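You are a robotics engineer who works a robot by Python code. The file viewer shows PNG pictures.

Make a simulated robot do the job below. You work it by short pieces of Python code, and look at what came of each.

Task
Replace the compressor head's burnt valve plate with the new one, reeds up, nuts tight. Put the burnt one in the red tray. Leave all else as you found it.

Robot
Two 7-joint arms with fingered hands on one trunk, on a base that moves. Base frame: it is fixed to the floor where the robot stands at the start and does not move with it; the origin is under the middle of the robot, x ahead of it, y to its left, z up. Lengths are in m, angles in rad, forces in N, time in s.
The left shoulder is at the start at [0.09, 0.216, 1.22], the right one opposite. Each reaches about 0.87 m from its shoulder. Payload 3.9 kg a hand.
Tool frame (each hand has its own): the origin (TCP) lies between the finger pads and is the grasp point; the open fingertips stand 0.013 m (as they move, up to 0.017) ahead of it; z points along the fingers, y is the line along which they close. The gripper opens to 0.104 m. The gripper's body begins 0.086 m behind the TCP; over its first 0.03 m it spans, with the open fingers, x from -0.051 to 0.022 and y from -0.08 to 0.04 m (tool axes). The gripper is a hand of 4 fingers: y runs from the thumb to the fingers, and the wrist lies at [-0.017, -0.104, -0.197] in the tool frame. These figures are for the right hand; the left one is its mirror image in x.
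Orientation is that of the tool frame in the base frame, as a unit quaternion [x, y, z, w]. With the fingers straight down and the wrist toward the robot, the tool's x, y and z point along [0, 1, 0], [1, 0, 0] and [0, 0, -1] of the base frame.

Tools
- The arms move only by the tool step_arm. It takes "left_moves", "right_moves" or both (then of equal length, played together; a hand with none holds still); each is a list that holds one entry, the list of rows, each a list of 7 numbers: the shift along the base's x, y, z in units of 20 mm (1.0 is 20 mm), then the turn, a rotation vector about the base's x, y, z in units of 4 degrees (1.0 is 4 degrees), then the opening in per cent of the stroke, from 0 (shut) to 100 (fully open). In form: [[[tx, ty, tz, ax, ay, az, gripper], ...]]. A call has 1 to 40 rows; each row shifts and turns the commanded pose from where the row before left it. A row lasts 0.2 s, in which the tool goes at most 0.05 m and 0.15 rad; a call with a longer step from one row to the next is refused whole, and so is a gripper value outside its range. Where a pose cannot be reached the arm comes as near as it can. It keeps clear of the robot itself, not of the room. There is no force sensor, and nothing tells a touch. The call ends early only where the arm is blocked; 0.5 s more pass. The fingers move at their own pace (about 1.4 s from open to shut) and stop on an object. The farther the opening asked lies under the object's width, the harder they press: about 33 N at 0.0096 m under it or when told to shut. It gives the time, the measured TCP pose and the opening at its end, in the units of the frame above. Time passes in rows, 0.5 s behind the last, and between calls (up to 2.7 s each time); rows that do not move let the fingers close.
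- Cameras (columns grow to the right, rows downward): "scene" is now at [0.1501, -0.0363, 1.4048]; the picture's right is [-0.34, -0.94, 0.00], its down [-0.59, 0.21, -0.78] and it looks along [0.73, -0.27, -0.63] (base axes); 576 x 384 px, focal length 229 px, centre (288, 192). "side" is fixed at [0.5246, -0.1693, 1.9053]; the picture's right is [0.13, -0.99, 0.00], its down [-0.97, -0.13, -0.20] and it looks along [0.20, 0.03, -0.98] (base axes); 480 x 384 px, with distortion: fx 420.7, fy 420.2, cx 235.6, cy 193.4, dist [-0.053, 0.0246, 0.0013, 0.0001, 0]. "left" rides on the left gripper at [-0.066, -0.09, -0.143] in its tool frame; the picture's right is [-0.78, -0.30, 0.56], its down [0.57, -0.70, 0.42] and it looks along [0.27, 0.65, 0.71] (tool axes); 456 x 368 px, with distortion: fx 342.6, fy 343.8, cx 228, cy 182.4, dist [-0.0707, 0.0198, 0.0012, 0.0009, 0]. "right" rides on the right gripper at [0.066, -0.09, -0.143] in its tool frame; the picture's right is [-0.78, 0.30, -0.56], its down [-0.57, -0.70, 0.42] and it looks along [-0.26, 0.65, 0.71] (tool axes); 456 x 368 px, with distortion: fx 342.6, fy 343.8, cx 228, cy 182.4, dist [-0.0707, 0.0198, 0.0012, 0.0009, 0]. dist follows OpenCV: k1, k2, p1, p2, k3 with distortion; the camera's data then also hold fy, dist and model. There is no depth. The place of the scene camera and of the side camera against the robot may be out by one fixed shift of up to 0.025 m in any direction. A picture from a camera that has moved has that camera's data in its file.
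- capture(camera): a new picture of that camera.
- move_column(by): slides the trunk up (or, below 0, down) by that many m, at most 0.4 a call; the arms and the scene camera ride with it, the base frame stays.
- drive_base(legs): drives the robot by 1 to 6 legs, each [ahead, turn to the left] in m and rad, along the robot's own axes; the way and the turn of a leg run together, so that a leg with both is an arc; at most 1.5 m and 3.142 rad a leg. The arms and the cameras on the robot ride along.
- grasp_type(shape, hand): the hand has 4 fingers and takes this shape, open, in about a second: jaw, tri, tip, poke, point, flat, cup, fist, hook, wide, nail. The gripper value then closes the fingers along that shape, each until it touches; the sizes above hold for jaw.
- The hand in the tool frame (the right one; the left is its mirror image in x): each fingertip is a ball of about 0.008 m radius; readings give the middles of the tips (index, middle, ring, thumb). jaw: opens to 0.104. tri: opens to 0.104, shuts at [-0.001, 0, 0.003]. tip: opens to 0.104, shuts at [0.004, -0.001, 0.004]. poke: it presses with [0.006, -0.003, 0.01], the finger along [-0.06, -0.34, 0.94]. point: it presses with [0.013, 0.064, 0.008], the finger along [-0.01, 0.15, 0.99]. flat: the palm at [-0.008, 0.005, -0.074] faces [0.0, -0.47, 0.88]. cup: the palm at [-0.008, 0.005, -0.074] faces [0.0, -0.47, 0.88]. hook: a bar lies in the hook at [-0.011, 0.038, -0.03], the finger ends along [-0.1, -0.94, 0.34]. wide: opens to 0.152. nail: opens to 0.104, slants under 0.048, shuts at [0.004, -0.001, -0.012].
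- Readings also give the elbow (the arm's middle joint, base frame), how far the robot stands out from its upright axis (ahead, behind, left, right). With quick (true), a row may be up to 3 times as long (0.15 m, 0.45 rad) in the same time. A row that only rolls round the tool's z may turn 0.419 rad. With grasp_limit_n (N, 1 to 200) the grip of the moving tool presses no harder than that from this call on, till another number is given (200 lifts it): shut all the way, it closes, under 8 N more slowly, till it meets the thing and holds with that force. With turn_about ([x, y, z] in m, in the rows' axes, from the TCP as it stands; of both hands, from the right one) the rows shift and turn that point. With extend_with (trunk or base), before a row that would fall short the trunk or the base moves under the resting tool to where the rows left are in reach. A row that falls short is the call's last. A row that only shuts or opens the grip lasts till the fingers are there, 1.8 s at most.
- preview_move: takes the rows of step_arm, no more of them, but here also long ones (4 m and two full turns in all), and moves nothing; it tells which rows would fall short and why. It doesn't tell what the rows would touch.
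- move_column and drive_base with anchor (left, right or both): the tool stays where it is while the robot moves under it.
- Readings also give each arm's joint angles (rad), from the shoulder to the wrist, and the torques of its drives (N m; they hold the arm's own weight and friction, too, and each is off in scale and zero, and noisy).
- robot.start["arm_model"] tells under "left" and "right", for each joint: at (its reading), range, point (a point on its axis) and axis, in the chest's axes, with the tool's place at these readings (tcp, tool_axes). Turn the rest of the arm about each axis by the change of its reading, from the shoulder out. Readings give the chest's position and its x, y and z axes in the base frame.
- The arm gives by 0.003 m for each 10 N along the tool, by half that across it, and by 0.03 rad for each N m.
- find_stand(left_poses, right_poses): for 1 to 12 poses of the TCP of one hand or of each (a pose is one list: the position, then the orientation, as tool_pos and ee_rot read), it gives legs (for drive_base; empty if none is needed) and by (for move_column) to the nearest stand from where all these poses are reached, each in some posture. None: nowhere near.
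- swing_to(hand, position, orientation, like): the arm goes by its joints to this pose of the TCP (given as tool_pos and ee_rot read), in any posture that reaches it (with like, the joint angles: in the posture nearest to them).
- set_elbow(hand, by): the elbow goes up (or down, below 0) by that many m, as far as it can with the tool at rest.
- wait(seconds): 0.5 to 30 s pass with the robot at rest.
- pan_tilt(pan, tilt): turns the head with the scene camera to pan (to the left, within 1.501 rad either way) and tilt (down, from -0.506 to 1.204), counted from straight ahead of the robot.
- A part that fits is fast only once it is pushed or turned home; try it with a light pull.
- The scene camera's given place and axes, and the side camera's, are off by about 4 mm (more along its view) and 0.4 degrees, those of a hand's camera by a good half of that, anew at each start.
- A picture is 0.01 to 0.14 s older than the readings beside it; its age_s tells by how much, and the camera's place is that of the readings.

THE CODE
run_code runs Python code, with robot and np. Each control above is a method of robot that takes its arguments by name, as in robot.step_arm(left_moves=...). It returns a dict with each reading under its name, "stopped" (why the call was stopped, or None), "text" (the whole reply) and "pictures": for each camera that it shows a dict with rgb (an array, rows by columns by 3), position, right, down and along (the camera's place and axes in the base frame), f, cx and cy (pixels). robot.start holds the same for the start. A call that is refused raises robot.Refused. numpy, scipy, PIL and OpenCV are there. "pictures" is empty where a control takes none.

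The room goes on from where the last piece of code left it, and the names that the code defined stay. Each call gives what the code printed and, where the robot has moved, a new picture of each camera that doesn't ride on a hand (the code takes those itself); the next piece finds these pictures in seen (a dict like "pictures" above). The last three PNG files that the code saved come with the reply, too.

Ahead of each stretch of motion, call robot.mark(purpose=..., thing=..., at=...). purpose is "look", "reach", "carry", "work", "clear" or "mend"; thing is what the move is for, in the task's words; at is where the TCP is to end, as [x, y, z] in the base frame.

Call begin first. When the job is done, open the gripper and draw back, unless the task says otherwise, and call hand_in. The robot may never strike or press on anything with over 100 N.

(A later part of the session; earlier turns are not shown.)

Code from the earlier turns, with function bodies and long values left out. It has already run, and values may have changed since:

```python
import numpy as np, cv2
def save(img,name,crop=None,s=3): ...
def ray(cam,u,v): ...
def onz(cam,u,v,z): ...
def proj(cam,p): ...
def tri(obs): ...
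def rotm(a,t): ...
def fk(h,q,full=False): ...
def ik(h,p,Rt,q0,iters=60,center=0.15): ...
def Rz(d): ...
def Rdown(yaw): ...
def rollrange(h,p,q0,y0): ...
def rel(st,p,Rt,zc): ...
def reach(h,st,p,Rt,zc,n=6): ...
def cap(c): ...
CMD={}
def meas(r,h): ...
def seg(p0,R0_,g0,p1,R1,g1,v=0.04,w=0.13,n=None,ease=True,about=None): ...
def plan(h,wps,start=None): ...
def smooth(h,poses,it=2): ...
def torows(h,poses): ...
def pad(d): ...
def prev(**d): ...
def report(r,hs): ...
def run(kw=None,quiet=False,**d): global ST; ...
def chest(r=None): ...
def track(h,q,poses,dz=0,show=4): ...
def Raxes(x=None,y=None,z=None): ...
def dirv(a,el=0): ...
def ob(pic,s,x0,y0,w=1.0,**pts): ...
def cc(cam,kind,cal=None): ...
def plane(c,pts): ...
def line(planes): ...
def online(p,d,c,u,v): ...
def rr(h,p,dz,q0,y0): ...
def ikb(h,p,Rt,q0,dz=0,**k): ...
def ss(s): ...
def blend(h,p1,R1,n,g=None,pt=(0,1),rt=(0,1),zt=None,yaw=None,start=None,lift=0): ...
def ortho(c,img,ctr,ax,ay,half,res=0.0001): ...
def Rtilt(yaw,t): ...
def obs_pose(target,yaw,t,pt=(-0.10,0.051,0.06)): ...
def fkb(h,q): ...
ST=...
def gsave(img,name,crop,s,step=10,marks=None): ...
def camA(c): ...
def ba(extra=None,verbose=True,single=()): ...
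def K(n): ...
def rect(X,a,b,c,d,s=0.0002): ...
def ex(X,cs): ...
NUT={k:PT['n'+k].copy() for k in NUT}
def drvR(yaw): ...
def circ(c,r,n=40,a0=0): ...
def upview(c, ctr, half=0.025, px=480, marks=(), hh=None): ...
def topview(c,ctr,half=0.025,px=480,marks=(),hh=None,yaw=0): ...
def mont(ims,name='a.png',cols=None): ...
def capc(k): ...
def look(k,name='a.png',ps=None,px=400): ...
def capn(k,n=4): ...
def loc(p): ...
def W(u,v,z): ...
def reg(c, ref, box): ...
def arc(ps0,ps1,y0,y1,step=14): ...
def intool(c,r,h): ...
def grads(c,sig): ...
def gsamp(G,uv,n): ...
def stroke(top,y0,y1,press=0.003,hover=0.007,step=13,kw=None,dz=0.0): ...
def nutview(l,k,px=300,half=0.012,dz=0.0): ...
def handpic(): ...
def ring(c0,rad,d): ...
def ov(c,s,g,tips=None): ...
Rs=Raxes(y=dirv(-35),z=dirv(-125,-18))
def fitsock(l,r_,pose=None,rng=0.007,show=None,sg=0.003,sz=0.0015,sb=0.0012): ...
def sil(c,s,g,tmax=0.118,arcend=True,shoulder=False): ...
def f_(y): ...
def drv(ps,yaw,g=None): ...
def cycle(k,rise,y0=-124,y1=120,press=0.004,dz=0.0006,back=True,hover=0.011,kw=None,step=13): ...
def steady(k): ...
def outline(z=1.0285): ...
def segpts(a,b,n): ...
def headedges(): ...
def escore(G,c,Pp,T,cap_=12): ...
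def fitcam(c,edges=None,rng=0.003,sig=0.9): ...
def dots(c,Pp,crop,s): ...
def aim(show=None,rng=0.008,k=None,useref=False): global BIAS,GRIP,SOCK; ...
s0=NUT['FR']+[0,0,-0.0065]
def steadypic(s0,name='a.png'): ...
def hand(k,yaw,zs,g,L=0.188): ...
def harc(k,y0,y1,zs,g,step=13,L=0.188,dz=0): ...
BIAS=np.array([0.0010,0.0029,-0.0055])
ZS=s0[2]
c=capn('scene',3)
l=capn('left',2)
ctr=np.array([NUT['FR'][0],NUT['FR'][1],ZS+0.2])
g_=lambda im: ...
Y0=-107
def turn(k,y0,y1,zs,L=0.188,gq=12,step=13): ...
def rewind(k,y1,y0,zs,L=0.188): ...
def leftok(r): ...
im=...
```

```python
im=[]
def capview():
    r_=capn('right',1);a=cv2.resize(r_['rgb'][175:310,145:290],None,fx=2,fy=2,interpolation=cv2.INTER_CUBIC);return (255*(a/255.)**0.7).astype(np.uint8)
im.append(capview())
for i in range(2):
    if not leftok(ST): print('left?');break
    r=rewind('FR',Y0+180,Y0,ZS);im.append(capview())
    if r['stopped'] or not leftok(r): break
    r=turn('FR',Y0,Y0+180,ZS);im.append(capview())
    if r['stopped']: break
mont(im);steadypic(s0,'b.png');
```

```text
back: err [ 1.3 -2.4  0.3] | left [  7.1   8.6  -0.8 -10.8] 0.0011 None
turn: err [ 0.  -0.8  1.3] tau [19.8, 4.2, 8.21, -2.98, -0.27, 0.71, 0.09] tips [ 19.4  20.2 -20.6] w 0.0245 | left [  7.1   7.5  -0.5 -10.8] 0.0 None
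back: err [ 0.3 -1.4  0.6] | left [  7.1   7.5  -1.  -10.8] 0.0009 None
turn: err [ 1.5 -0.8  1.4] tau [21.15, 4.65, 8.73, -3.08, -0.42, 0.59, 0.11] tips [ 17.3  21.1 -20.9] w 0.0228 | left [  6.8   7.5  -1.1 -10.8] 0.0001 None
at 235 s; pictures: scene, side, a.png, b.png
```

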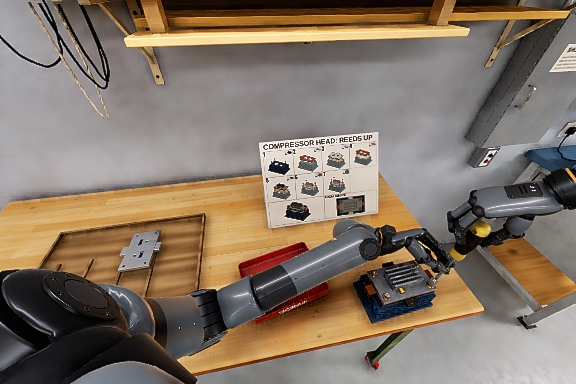

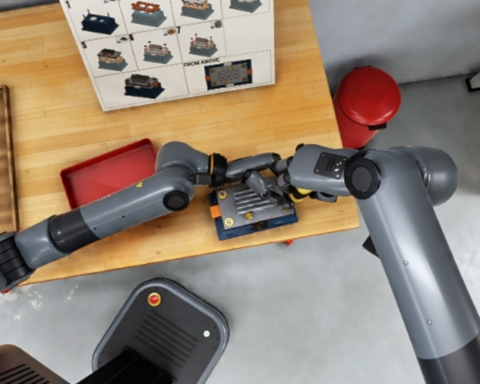

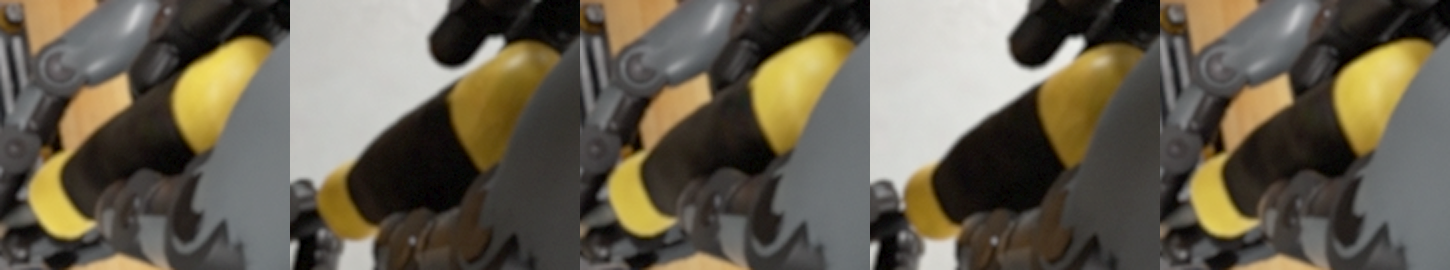

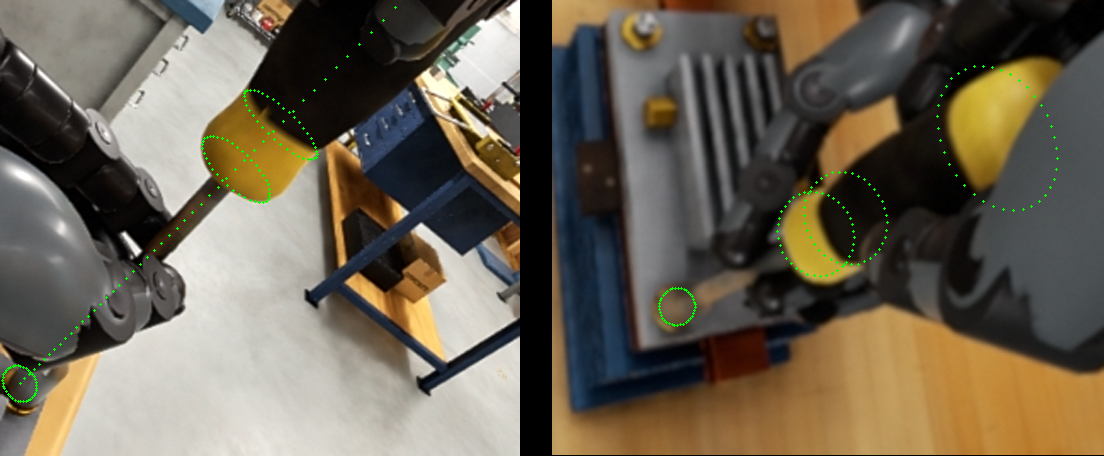

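```python
def pregrasp(k): return steady(k)-0.05*Rs[:,2]+[0,0,0.005]
robot.mark(purpose='clear',thing='nut',at=pregrasp('FL').tolist())
pl=plan('left',[dict(g=28,n=1),dict(d=-0.04*Rs[:,2],n=3),dict(p=pregrasp('FL'),n=5)])
r=run(left=pl,quiet=True)
l0=capn('left',2)
r=run(right=plan('right',[dict(d=[0,0,0.007],n=4,ease=False)]))
l=capn('left',2)
mont([upview(a,NUT['FR']+[0,0,0.003],half=0.02,px=400,marks=[circ(NUT['FR']+[0,0,0.004],0.0058)]) for a in (l0,l)])
```

```text
right p [ 0.6804 -0.2621  1.2307] err mm [ 3.5  1.6 -4.9] rot err deg [ 0.11 -0.02  0.2 ] w 0.0233 
   q [1.62, 1.166, -1.515, 1.684, 2.381, -1.07, -1.075] tau [20.73, 5.52, 8.4, -2.72, -0.24, 0.45, 0.1]
at 239 s; pictures: scene, side, a.png
```

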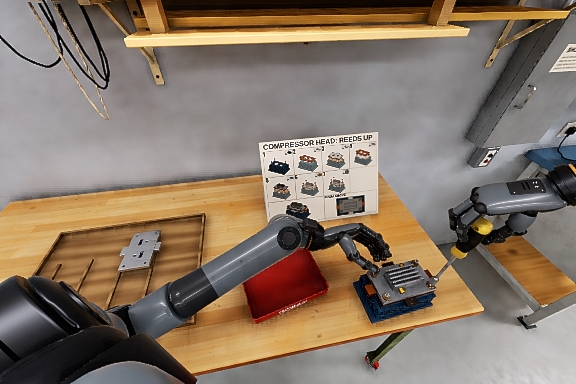

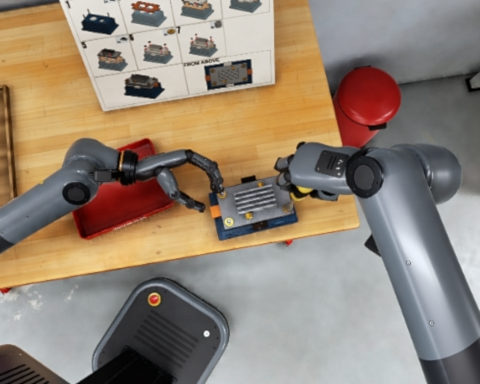

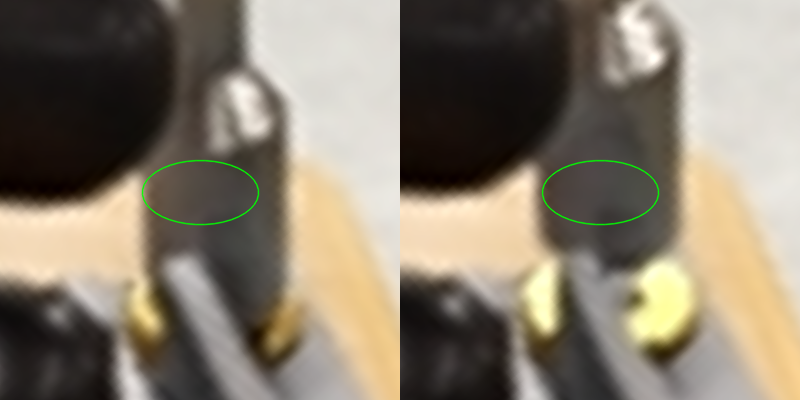

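```python
l=capn('left',4);r_=capn('right',4);c=capn('scene',4);rc,d,fc=fitcam(r_);print(d)
ctr=NUT['FR']+[0,0,-0.003]
mont([g_(upview(l,ctr,half=0.015,px=450,marks=[circ(NUT['FR']+[0,0,-0.005],0.0055),circ(NUT['FR']-[0,0,0.0095],0.0093)])),g_(upview(rc,ctr,half=0.02,px=450,marks=[circ(NUT['FR']+[0,0,-0.005],0.0055),circ(NUT['FR']-[0,0,0.0095],0.0093)])),g_(upview(c,ctr,half=0.03,px=450))])
```

```text
[0.0009 0.0002 0.    ]
at 239 s; pictures: a.png
```

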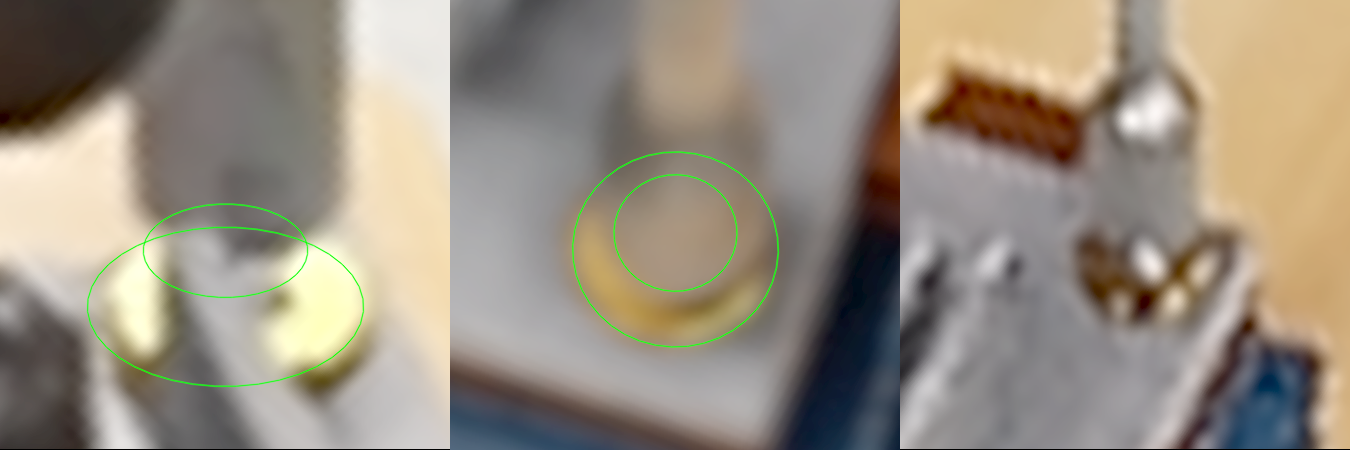

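```python
robot.mark(purpose='work',thing='nut',at=hand('FR',73,ZS,12)[0].tolist())
pr=plan('right',[dict(d=[0,0,-0.0075],n=4,ease=False)])+harc('FR',73,23,ZS-0.0005,12,9)
r=run(right=pr);l0=capn('left',2)
r=run(right=plan('right',[dict(d=[0,0,0.006],n=4,ease=False)]));l=capn('left',3);c=capn('scene',3)
mk=[circ(NUT['FR']+[0,0,-0.005],0.0055)]
mont([g_(upview(l0,ctr,half=0.015,px=400,marks=mk)),g_(upview(l,ctr,half=0.015,px=400,marks=mk)),g_(upview(c,ctr,half=0.03,px=400))])
```

```text
right p [ 0.6794 -0.2613  1.2241] err mm [ 2.   1.8 -4. ] rot err deg [0.16 0.03 0.26] w 0.0222 
   q [1.995, 1.309, -2.061, 2.129, 1.651, -0.459, 0.318] tau [16.79, 2.63, 6.8, -3.08, -1.02, 0.95, 0.09]
right p [ 0.6803 -0.2611  1.2292] err mm [ 2.9  2.  -4.9] rot err deg [0.16 0.03 0.26] w 0.0222 
   q [1.998, 1.316, -2.047, 2.128, 1.676, -0.476, 0.298] tau [16.55, 1.87, 7.49, -4.0, -1.1, 1.23, 0.07]
at 243 s; pictures: scene, side, a.png
```

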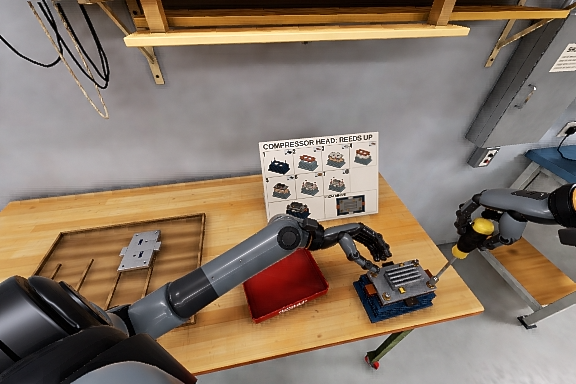

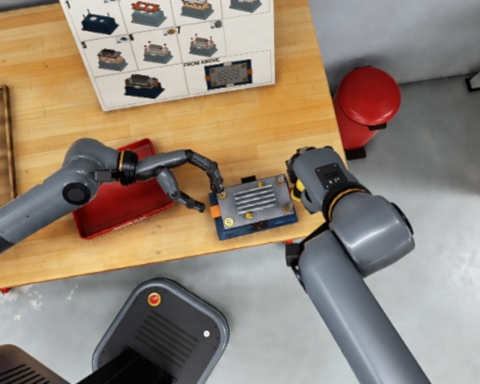

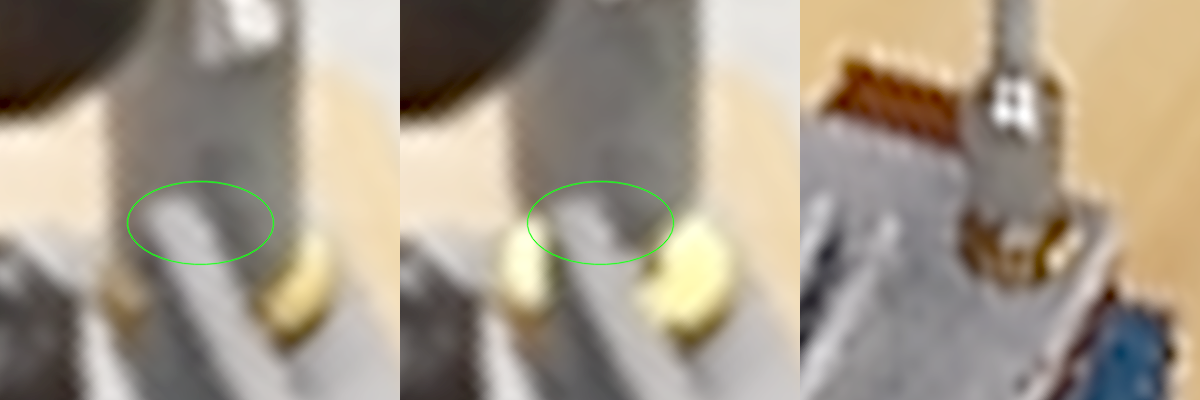

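```python
r=run(right=plan('right',[dict(d=[0,0,0.003],n=2,ease=False)]));l=capn('left',3);c=capn('scene',3);r_=capn('right',3);rc,d,fc=fitcam(r_)
mont([g_(upview(l,ctr,half=0.015,px=400,marks=mk)),g_(upview(c,ctr,half=0.03,px=400)),g_(upview(rc,ctr,half=0.02,px=400,marks=mk))])
```

```text
right p [ 0.6802 -0.2615  1.232 ] err mm [ 2.8  1.6 -5.1] rot err deg [0.16 0.03 0.26] w 0.0222 
   q [2.002, 1.318, -2.044, 2.128, 1.682, -0.482, 0.295] tau [17.8, 1.88, 7.77, -3.56, -1.12, 1.1, 0.15]
at 244 s; pictures: scene, side, a.png
```

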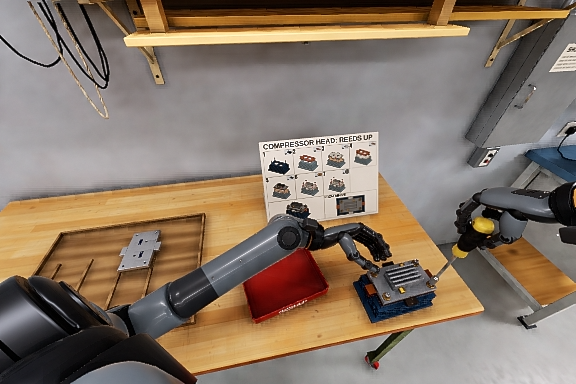

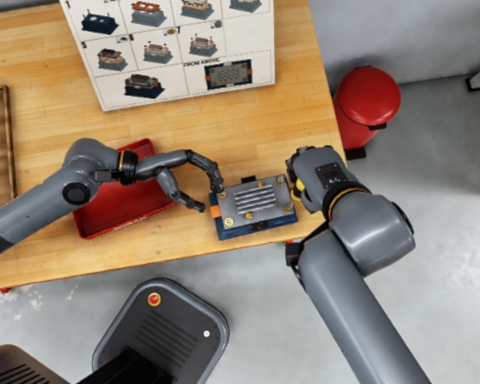

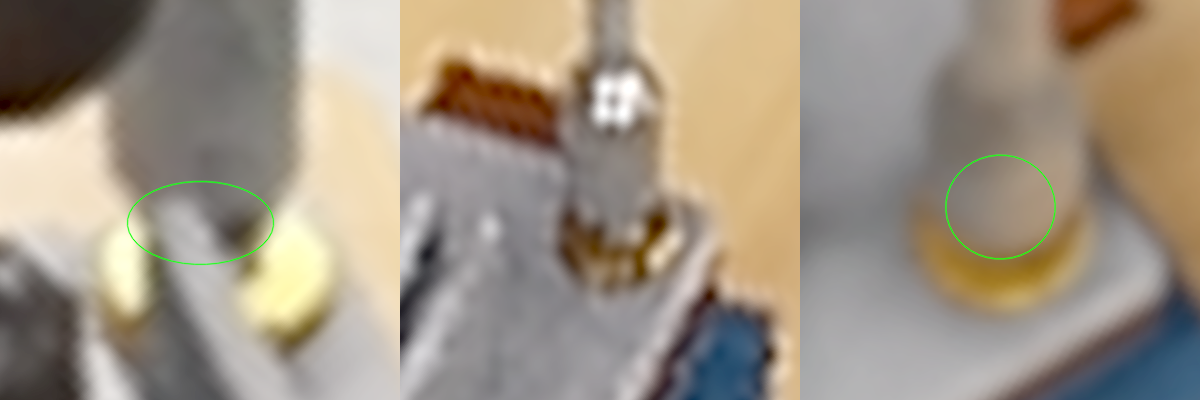

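```python
SOCK=np.array([-0.001,0.0,0.188]);GRIP=np.array([-0.002,0,0.004]);GR_=12;BIAS=np.array([0.002,0.0025,-0.005])
def transfer(k,yaw,rise=0,hover=0.006,n=9,zc=1.068):
    ps0=CMD['right'][0]+CMD['right'][1]@SOCK+BIAS
    pr=plan('right',[dict(d=[0,0,zc-ps0[2]],n=3)])
    p,Rm,g=drv(NUT[k]+[0,0,rise+hover],yaw)
    pr+=blend('right',p,Rm,n,start=pr[-1],pt=(0,0.85),zt=(0.7,1));return pr
pr=transfer('FL',-17)
robot.mark(purpose='reach',thing='nut',at=pr[-1][0].tolist())
r=run(right=pr);ims=[];l=aim(ims,k='FL');ims.append(g_(upview(l,NUT['FR'],half=0.015,px=280,marks=[circ(NUT['FR']+[0,0,0.004],0.0055)])));mont(ims)
```

```text
right p [ 0.6353 -0.1437  1.2348] err mm [ 1.9  2.2 -5.8] rot err deg [-0.05 -0.2   0.33] w 0.0222 
   q [2.091, 1.091, -2.012, 2.456, 0.986, -1.012, 1.857] tau [14.53, 3.14, 6.36, -3.54, -1.49, -0.3, 0.12]
sock [  0.1  -1.9 188.5] grip [-3.8  1.1] sh [0.1 0.8] -26.7 camfix [-0.8  1.3] 12.0 bias [ 1.8  3.3 -5.8] tips y [ 17.3  21.1 -19.5] w 0.0222
  socket from nut (u,v,z) mm [-0.8  2.9  4.7]
at 246 s; pictures: scene, side, a.png
```

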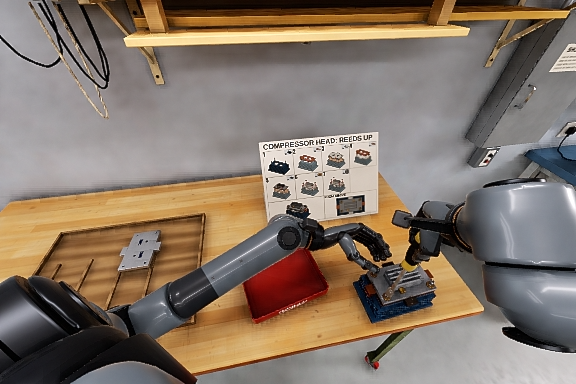

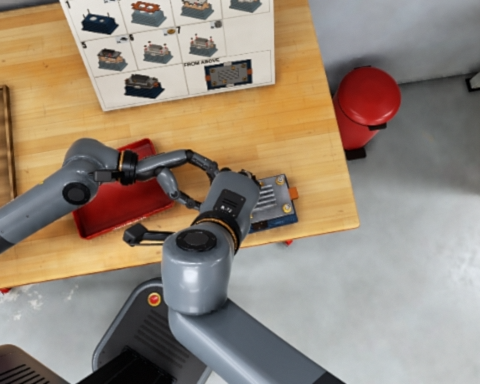

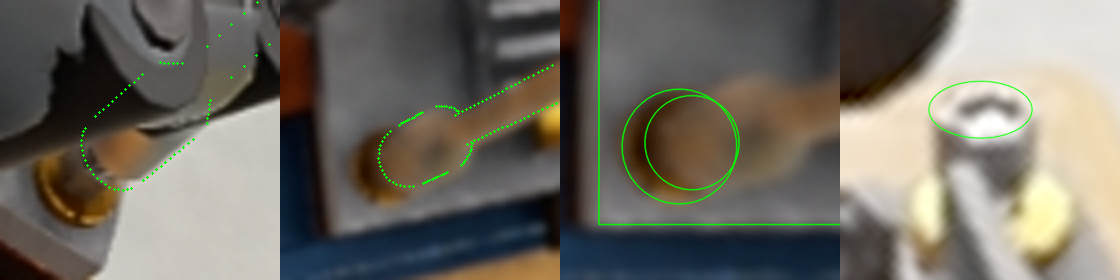

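```python
def seat(k,y0,y1,rise=0,press=0.002,press2=0.004):
    top=NUT[k]+[0,0,rise];p,Rm,g=drv(top+[0,0,0.0025],y0);n=int(np.ceil(abs(y1-y0)/8.3))
    return plan('right',[dict(p=p,R=Rm,g=g,about=SOCK,n=2)])+[drv(top+[0,0,z],y0) for z in (0.0,-press)]+[drv(top+[0,0,-press-(press2-press)*a],y0+(y1-y0)*a) for a in np.linspace(0,1,n+1)[1:]]
pr=seat('FL',-17,58)
r=prev(right=pr+harc('FL',58,73,1.035,12)+harc('FL',73,-107,1.035,12)+harc('FL',-107,73,1.035,12))
if 'every row' in r['text']:
    robot.mark(purpose='work',thing='nut',at=pr[-1][0].tolist())
    r=run(right=pr);ims=[];aim(ims,k='FL',rng=0.004);mont(ims)
```

```text
Traceback (most recent call last):
  File "code84", line 6, in <module>
    r=prev(right=pr+harc('FL',58,73,1.035,12)+harc('FL',73,-107,1.035,12)+harc('FL',-107,73,1.035,12))
  File "code9", line 38, in prev
    d=pad(d);r=robot.preview_move(**{h+'_moves':[torows(h,v)] for h,v in d.items()});print(r['text']);return r
               ~~~~~~~~~~~~~~~~~~^^^^^^^^^^^^^^^^^^^^^^^^^^^^^^^^^^^^^^^^^^^^^^^^^^^
Refused: the rows must be a list of 1 to 40 entries
at 246 s; pictures: none, as the robot has not moved
```

```python
r=prev(right=pr+harc('FL',58,73,1.035,12)+harc('FL',73,-107,1.035,12,20)+harc('FL',-107,73,1.035,12,20))
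if 'every row' in r['text']:
    robot.mark(purpose='work',thing='nut',at=pr[-1][0].tolist())
    r=run(right=pr);ims=[];aim(ims,k='FL',rng=0.004);mont(ims)
```

```text
every row is in reach
right fingertips at the last pose, as now bent (base frame): [[0.631, -0.128, 1.221], [0.651, -0.129, 1.22], [0.662, -0.159, 1.288], [0.629, -0.166, 1.222]]
right p [ 0.6336 -0.1459  1.2314] err mm [ 3.2  1.7 -0.4] rot err deg [-0.08 -0.22  0.31] w 0.0227 
   q [1.927, 1.232, -1.817, 2.206, 2.107, -0.562, -0.396] tau [11.63, 1.1, 4.48, -2.12, -0.47, -0.39, -0.06]
sock [  3.8  -2.1 188.8] grip [-4.1 -0.1] sh [0.4 0.3] -26.3 camfix [ 0.9 -0.2] 18.1 bias [ 4.9  1.3 -0.4] tips y [ 17.3  20.6 -19.5] w 0.0227
  socket from nut (u,v,z) mm [-0.3 -0.1  0.9]
at 250 s; pictures: scene, side, a.png
```

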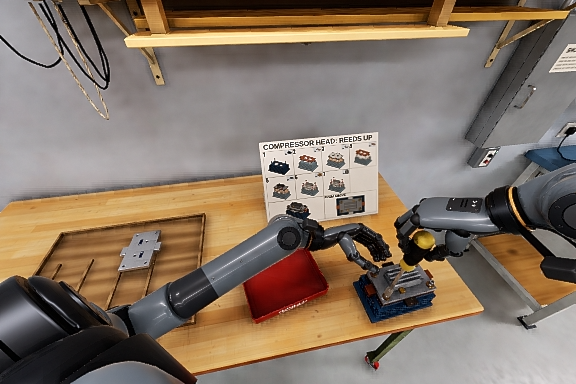

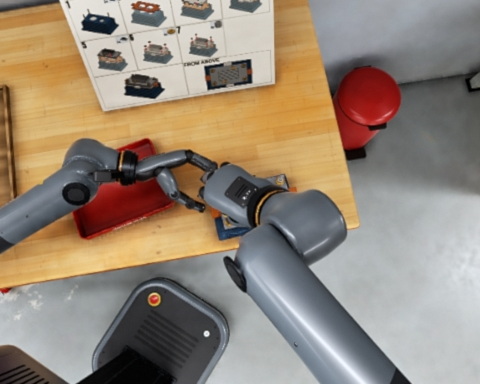

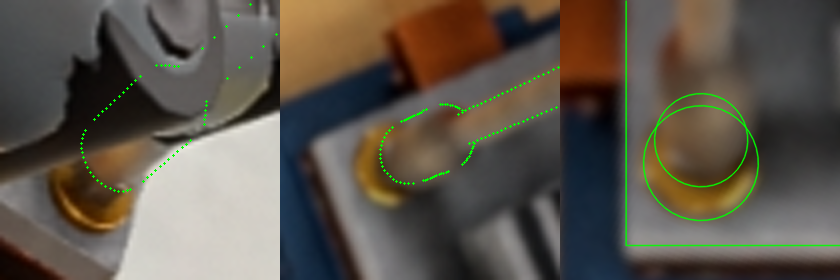

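```python
BIAS=np.array([0.0035,0.0018,-0.0056])
pr=[drv(NUT['FL']+[0,0,-0.004],y) for y in (54,49,44)]
r=run(right=pr);B_=BIAS.copy();ims=[];aim(ims,k='FL',rng=0.004);mont(ims)
```

```text
right p [ 0.6312 -0.142   1.2312] err mm [ 2.5  2.9 -0.8] rot err deg [ 0.13 -0.16  0.46] w 0.0227 
   q [2.18, 1.203, -2.136, 2.344, 1.686, -0.337, 0.215] tau [11.24, 0.35, 4.06, -2.54, -0.5, -0.16, 0.03]
sock [  2.2  -2.8 189.1] grip [-2.5  0.6] sh [ 0.1 -0.2] -26.8 camfix [-0.2  0.1] 19.0 bias [ 2.9  3.4 -0.8] tips y [ 17.3  20.6 -19.5] w 0.0227
  socket from nut (u,v,z) mm [ 0.1 -0.   0.5]
at 251 s; pictures: scene, side, a.png
```

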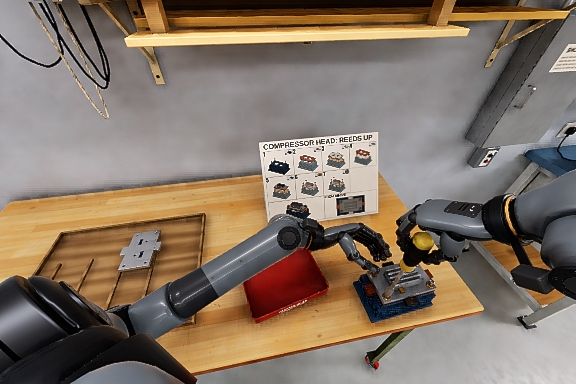

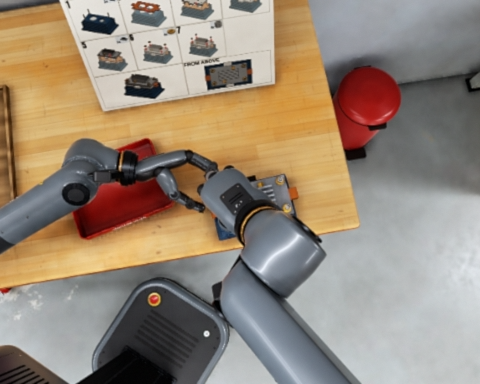

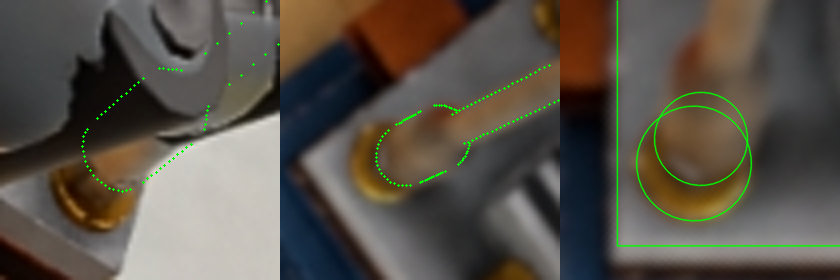

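```python
l=capn('left',4);r_=capn('right',4);rc,d,fc=fitcam(r_);ctr=NUT['FL']
print([np.degrees(np.arctan2(*(a['position']-ctr)[1::-1])) for a in (l,rc)])
mk=[circ(ctr,0.0073),circ(ctr-[0,0,0.0093],0.0093)]
mont([g_(upview(l,ctr,half=0.016,px=480,marks=mk[1:])),g_(upview(rc,ctr,half=0.018,px=480,marks=mk[1:])),g_(upview(rc,ctr,half=0.018,px=480,marks=mk+[circ(ctr+[0,0,0.022],0.0073)]))])
```

```text
[np.float64(84.24337652418629), np.float64(-174.96767473834555)]
at 251 s; pictures: a.png
```

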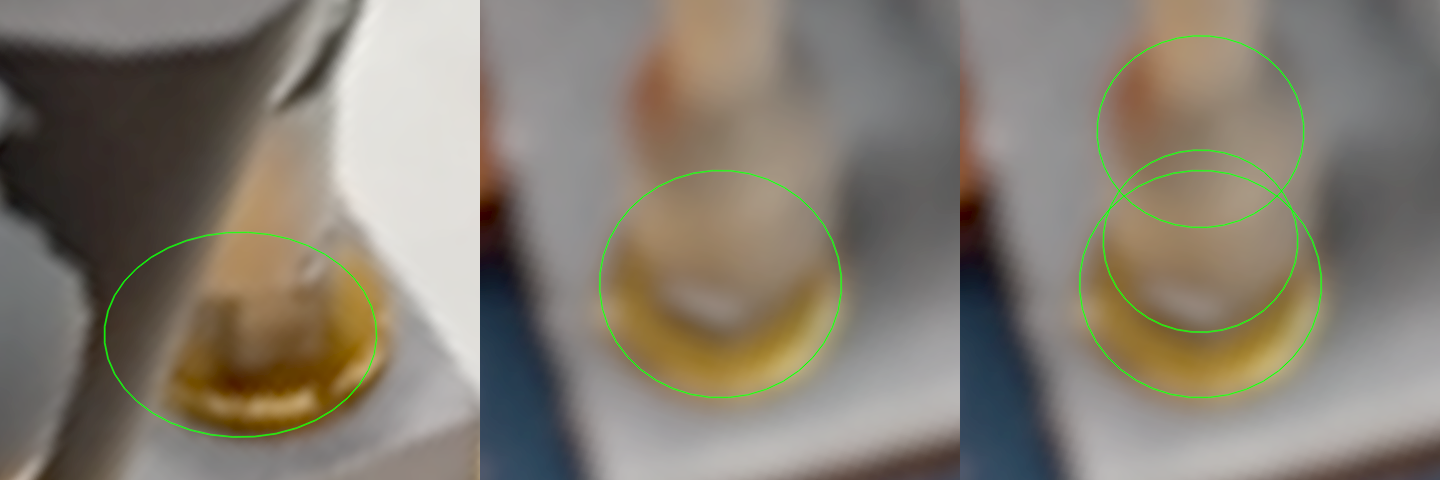

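```python
SOCK=SOCK+CMD['right'][1].T@np.array([0.0024,-0.0008,0]);BIAS=np.array([0.0025,0.0028,-0.0056])
pr=[drv(NUT['FL']+[0,0,0.002],40)]+[drv(NUT['FL']+[0,0,0.002],y) for y in (32,24,18)]+[drv(NUT['FL']+[0,0,z],16) for z in (0,-0.0015)]+[drv(NUT['FL']+[0,0,-0.0015-0.002*a],16+57*a) for a in np.linspace(0,1,8)[1:]]
r=run(right=pr)
def pair(k,rise=0,px=400):
    l=capn('left',3);r_=capn('right',3);rc,d,fc=fitcam(r_);ctr=NUT[k]+[0,0,rise];mk=[circ(NUT[k]-[0,0,0.0093],0.0093)]
    print('az',[round(np.degrees(np.arctan2(*(a['position']-ctr)[1::-1]))) for a in (l,rc)],'camfix',np.round(d*1e3,1))
    mont([g_(upview(l,ctr,half=0.016,px=px,marks=mk)),g_(upview(rc,ctr,half=0.016,px=px,marks=mk))])
pair('FL')
```

```text
right p [ 0.6336 -0.1453  1.2318] err mm [ 4.3  2.3 -1.1] rot err deg [ 0.42 -0.22  0.09] w 0.0227 
   q [1.782, 1.194, -1.635, 2.082, 2.299, -0.77, -0.778] tau [14.18, 2.38, 5.57, -2.21, -0.39, -0.03, 0.02]
az [84, -144] camfix [-0.4  0.1  0. ]
at 254 s; pictures: scene, side, a.png
```

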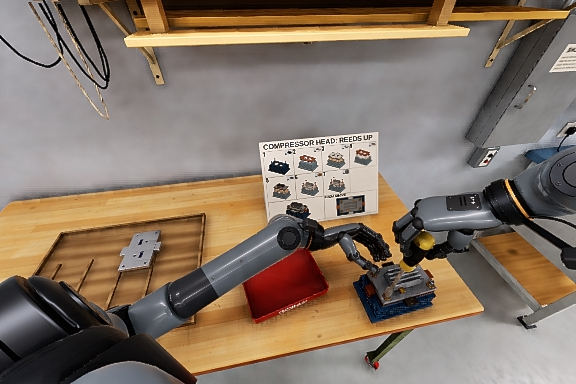

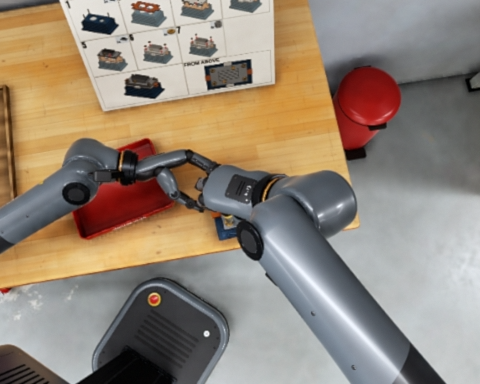

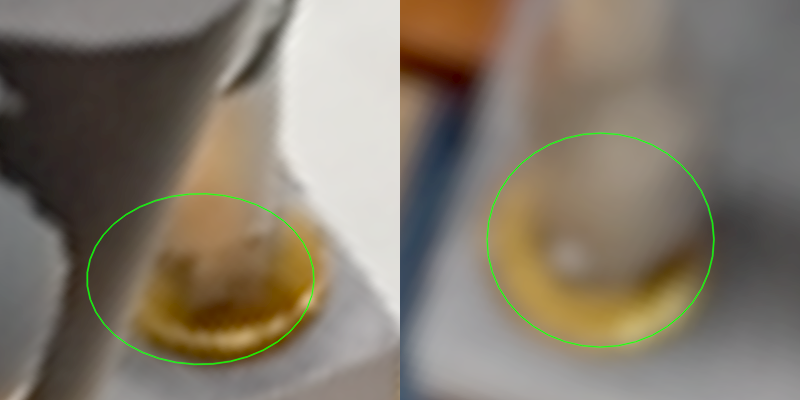

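```python
SOCK=SOCK+CMD['right'][1].T@np.array([0.0008,0.0002,0]);SOCK[2]+=0.001
pr=[drv(NUT['FL']+[0,0,0.0005],73)]+[drv(NUT['FL']+[0,0,-0.0010-0.0006*a],73-72*a) for a in np.linspace(0,1,11)[1:]]+[drv(NUT['FL']+[0,0,z],1) for z in (-0.0025,-0.004)]
r=run(right=pr);pair('FL')
```

```text
right p [ 0.6332 -0.1445  1.2318] err mm [ 1.4  0.6 -1.6] rot err deg [ 0.28 -0.25 -0.02] w 0.0226 
   q [2.049, 1.189, -2.054, 2.461, 0.887, -0.796, 1.56] tau [11.67, 1.16, 4.25, -1.9, -0.56, -0.19, -0.02]
az [84, 145] camfix [-0.4  2.4  0. ]
at 257 s; pictures: scene, side, a.png
```

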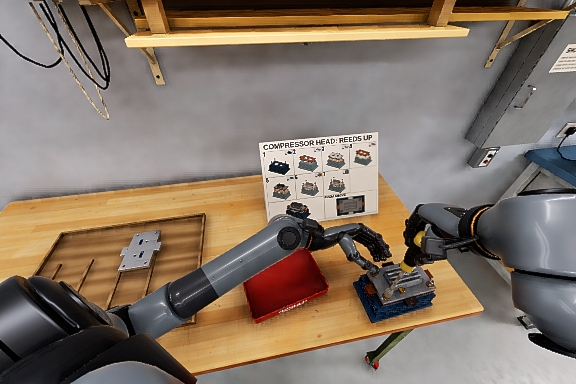

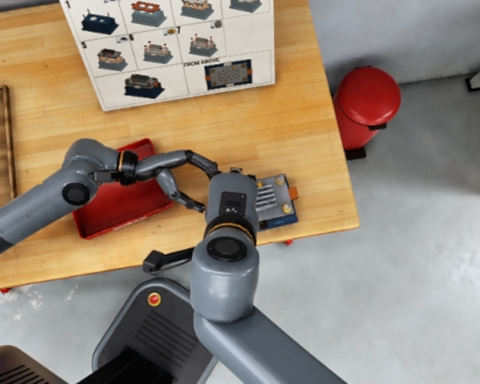

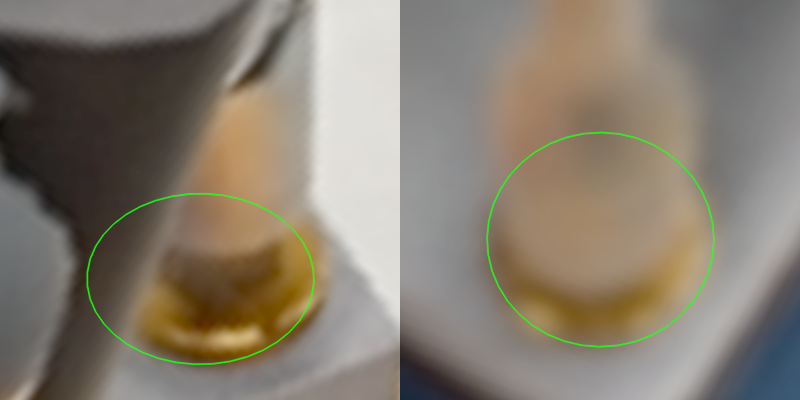

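```python
SOCK=SOCK+CMD['right'][1].T@np.array([-0.0004,0.0004,0])
pr=[drv(NUT['FL']+[0,0,-0.002],1)]+[drv(NUT['FL']+[0,0,-0.002-0.0005*a],1+66*a) for a in np.linspace(0,1,13)[1:]]+[drv(NUT['FL']+[0,0,-0.004],67)]
r=run(right=pr);pair('FL')
```

```text
right p [ 0.6316 -0.1443  1.2311] err mm [ 2.3  3.  -2.3] rot err deg [ 0.22 -0.28  0.04] w 0.0226 
   q [1.834, 1.218, -1.698, 2.138, 2.234, -0.686, -0.637] tau [14.89, 2.4, 5.8, -2.72, -0.69, 0.27, 0.07]
az [84, -150] camfix [ 0.1 -0.5  0. ]
at 260 s; pictures: scene, side, a.png
```

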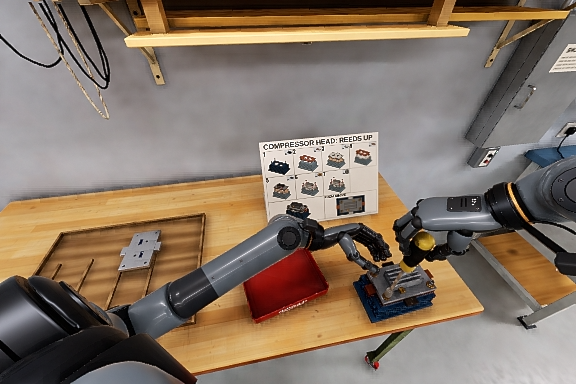

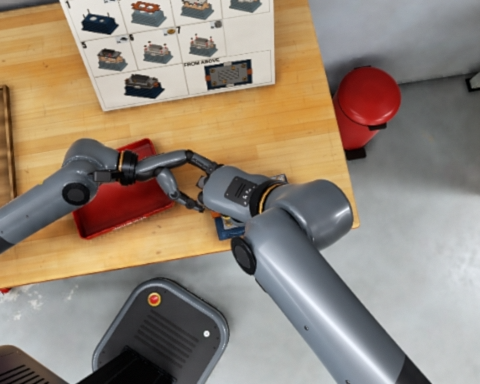

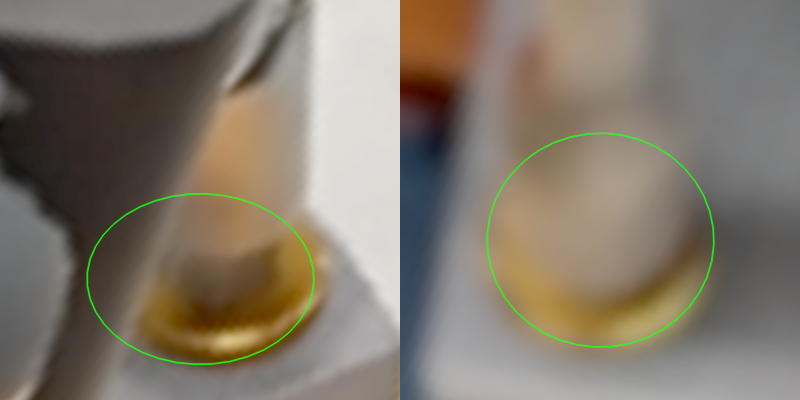

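```python
pr=[drv(NUT['FL']+[0,0,-0.0045],y) for y in np.linspace(67,47,7)[1:]]
r=run(right=pr);pair('FL')
```

```text
right p [ 0.632  -0.1437  1.2314] err mm [ 2.2  2.7 -1.5] rot err deg [ 0.33 -0.32  0.7 ] w 0.0224 
   q [2.096, 1.222, -2.025, 2.295, 1.894, -0.405, -0.028] tau [12.59, 1.14, 4.03, -2.2, -0.7, -0.03, 0.07]
az [84, -169] camfix [-0.   0.6  0. ]
at 261 s; pictures: scene, side, a.png
```

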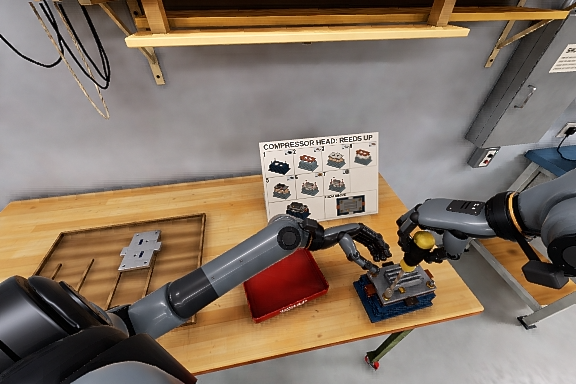

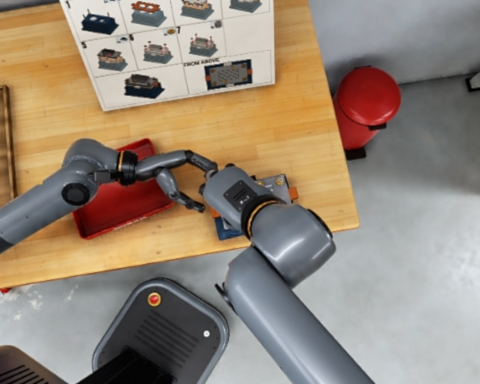

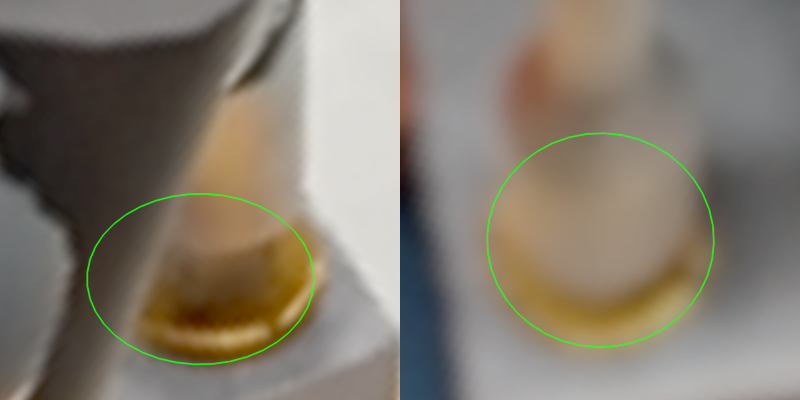

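```python
r=run(right=[drv(NUT['FL']+[0,0,z],47) for z in (0.0,0.005,0.010)])
l=capn('left',4);r_=capn('right',4);rc,d,fc=fitcam(r_)
def hexm(c,a,r=0.00577): return circ(c,r,6,a)
ims=[g_(topview(l,NUT['FL']+[0,0,0.0002],half=0.012,px=360)),g_(topview(rc,NUT['FL']+[0,0,0.0002],half=0.012,px=360)),g_(topview(l,NUT['FR']+[0,0,0.0037],half=0.012,px=360)),g_(topview(rc,NUT['FR']+[0,0,0.0037],half=0.012,px=360))]
mont(ims);print(proj(rc,NUT['FR']))
```

```text
right p [ 0.6325 -0.1455  1.2427] err mm [ 2.7  0.9 -4.7] rot err deg [ 0.17 -0.13  0.29] w 0.0224 
   q [2.108, 1.243, -1.998, 2.299, 1.92, -0.44, -0.03] tau [14.93, 2.5, 7.02, -4.23, -0.93, 1.2, 0.11]
[183.0225 415.1792]
at 262 s; pictures: scene, side, a.png
```

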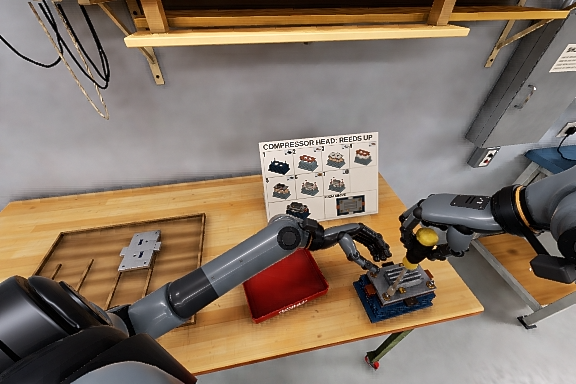

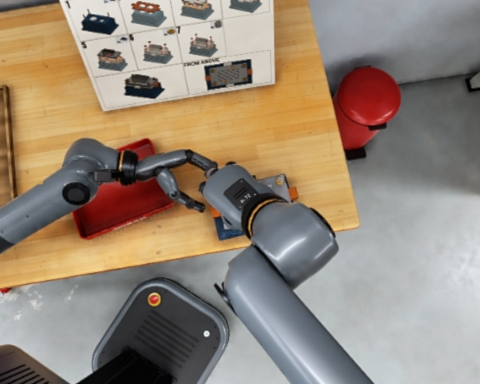

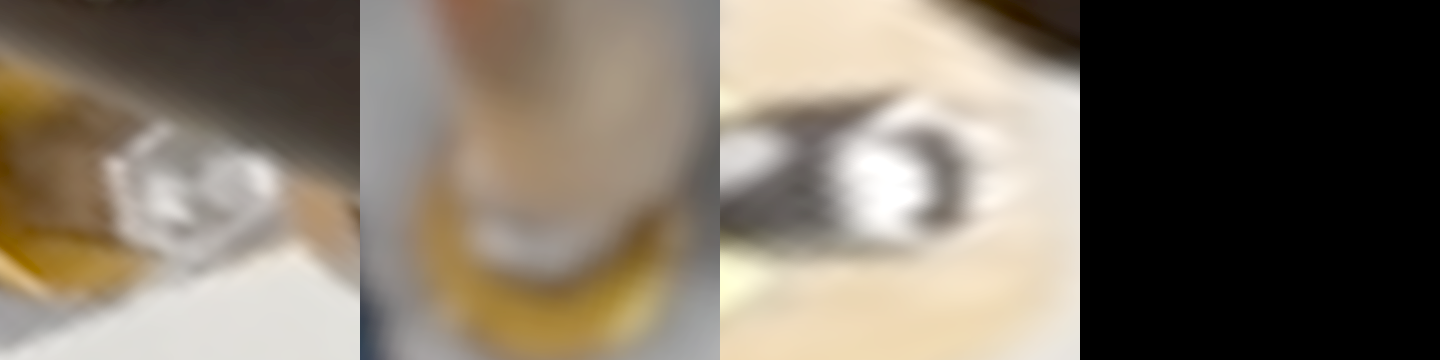

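```python
def tap(k,yaw,rise=0,press=0.004):
    top=NUT[k]+[0,0,rise];p,Rm,g=drv(top+[0,0,0.002],yaw)
    z0=(CMD['right'][0]+CMD['right'][1]@SOCK+BIAS)[2]
    pr=plan('right',[dict(d=[0,0,top[2]+0.002-z0],n=2)]) if z0<top[2]+0.001 else []
    pr+=plan('right',[dict(p=p,R=Rm,about=SOCK,w=0.14,ease=False)],start=pr[-1] if pr else None)+[drv(top+[0,0,z],yaw) for z in (0.0005,-0.001,-0.0025,-press)]
    r=run(right=pr,quiet=True);pm,_=meas(r,'right');e=pm-CMD['right'][0]-BIAS;print('tap',yaw,'give',np.round(e*1e3,1),r['right_joint torques']);return e[2]<0.0018
for yaw in (27,7):
    ok=tap('FL',yaw)
    if ok: break
print(ok,yaw);pair('FL')
```

```text
tap 27 give [-0.7  0.3  5.6] [10.11, 0.55, 2.68, -1.51, -0.08, -0.3, -0.05]
tap 7 give [-0.8  0.2  4.7] [11.87, 1.76, 4.11, -1.71, -0.37, -0.01, -0.02]
False 7
az [84, 150] camfix [0.7 0.5 0. ]
at 266 s; pictures: scene, side, a.png
```

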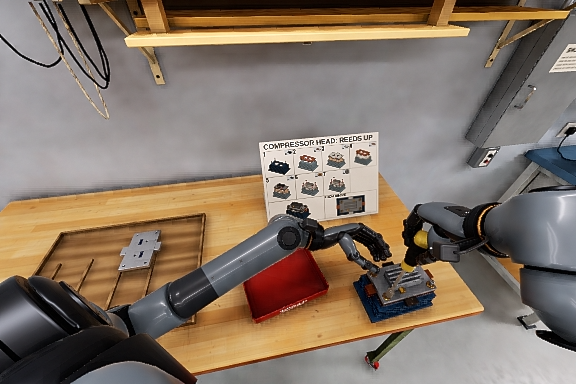

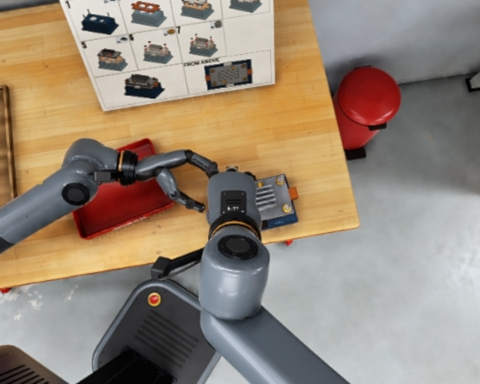

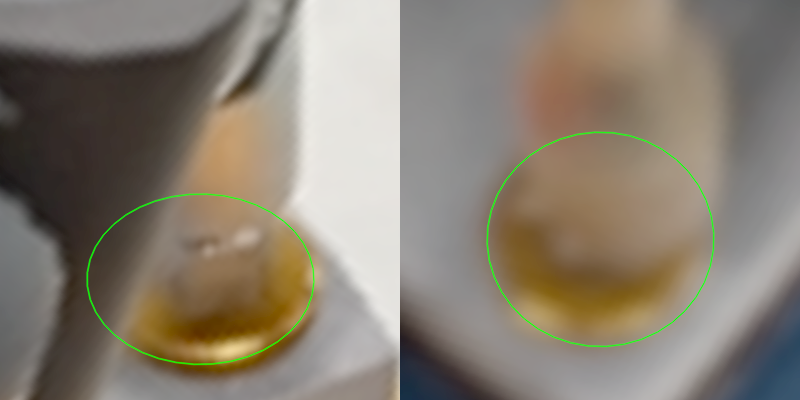

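```python
def pair(k,rise=0,px=400,h=None,name='a.png'):
    l=capn('left',3);r_=capn('right',3);rc,d,fc=fitcam(r_);ctr=NUT[k]+[0,0,rise];mk=[circ(NUT[k]-[0,0,0.0093],0.0093)]
    if h is not None: mk+=[circ(ctr+[0,0,h],0.0073),circ(ctr+[0,0,h+0.022],0.0073)]
    az=[np.degrees(np.arctan2(*(a['position']-ctr)[1::-1])) for a in (l,rc)];print('az',np.round(az),'camfix',np.round(d*1e3,1))
    ims=[g_(upview(l,ctr,half=0.016,px=px,marks=mk)),g_(upview(rc,ctr,half=0.016,px=px,marks=mk,hh=0.018))]
    if name: mont(ims,name)
    return ims
SOCK=SOCK+CMD['right'][1].T@np.array([0.0003,-0.0022,0])
pr=plan('right',[dict(d=[0,0,0.007],n=2)]);p,Rm,g=drv(NUT['FL']+[0,0,0.003],27);pr+=plan('right',[dict(p=p,R=Rm,about=SOCK,n=4)],start=pr[-1])
r=run(right=pr);pair('FL',h=0.003);
```

```text
right p [ 0.6338 -0.145   1.2352] err mm [ 3.2  0.7 -5.3] rot err deg [-0.1   0.01  0.33] w 0.0224 
   q [2.164, 1.232, -2.168, 2.4, 1.201, -0.421, 0.888] tau [14.92, 2.59, 6.47, -3.47, -1.13, 0.67, 0.16]
az [ 84. 171.] camfix [-0.2  0.8  0. ]
at 268 s; pictures: scene, side, a.png
```

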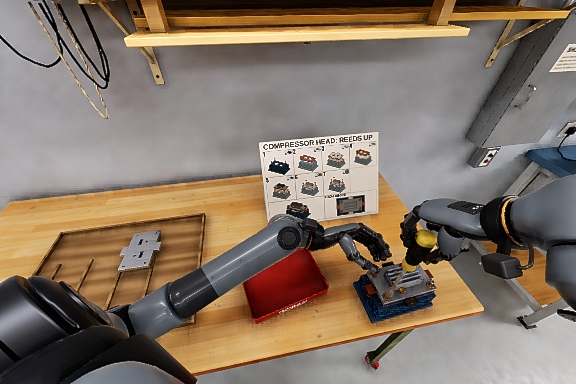

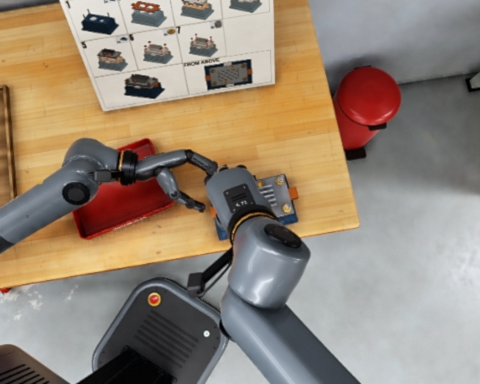

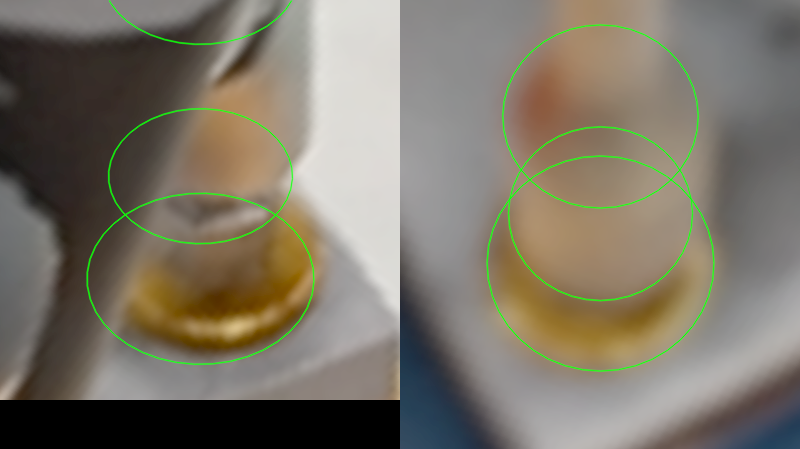

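```python
SOCK=SOCK-CMD['right'][1].T@np.array([0.0006,0.0006,0])
r=run(right=[drv(NUT['FL']+[0,0,z],27) for z in (0.003,0.0015,0.0,-0.0015,-0.003)]);pair('FL',h=0);
```

```text
right p [ 0.6329 -0.1433  1.2324] err mm [ 2.4  2.4 -2.1] rot err deg [ 0.05 -0.15  0.23] w 0.0224 
   q [2.138, 1.236, -2.162, 2.4, 1.154, -0.417, 0.918] tau [12.76, 1.77, 4.84, -2.26, -0.8, 0.17, 0.11]
az [ 84. 172.] camfix [-1.7 -0.7  0. ]
at 269 s; pictures: scene, side, a.png
```

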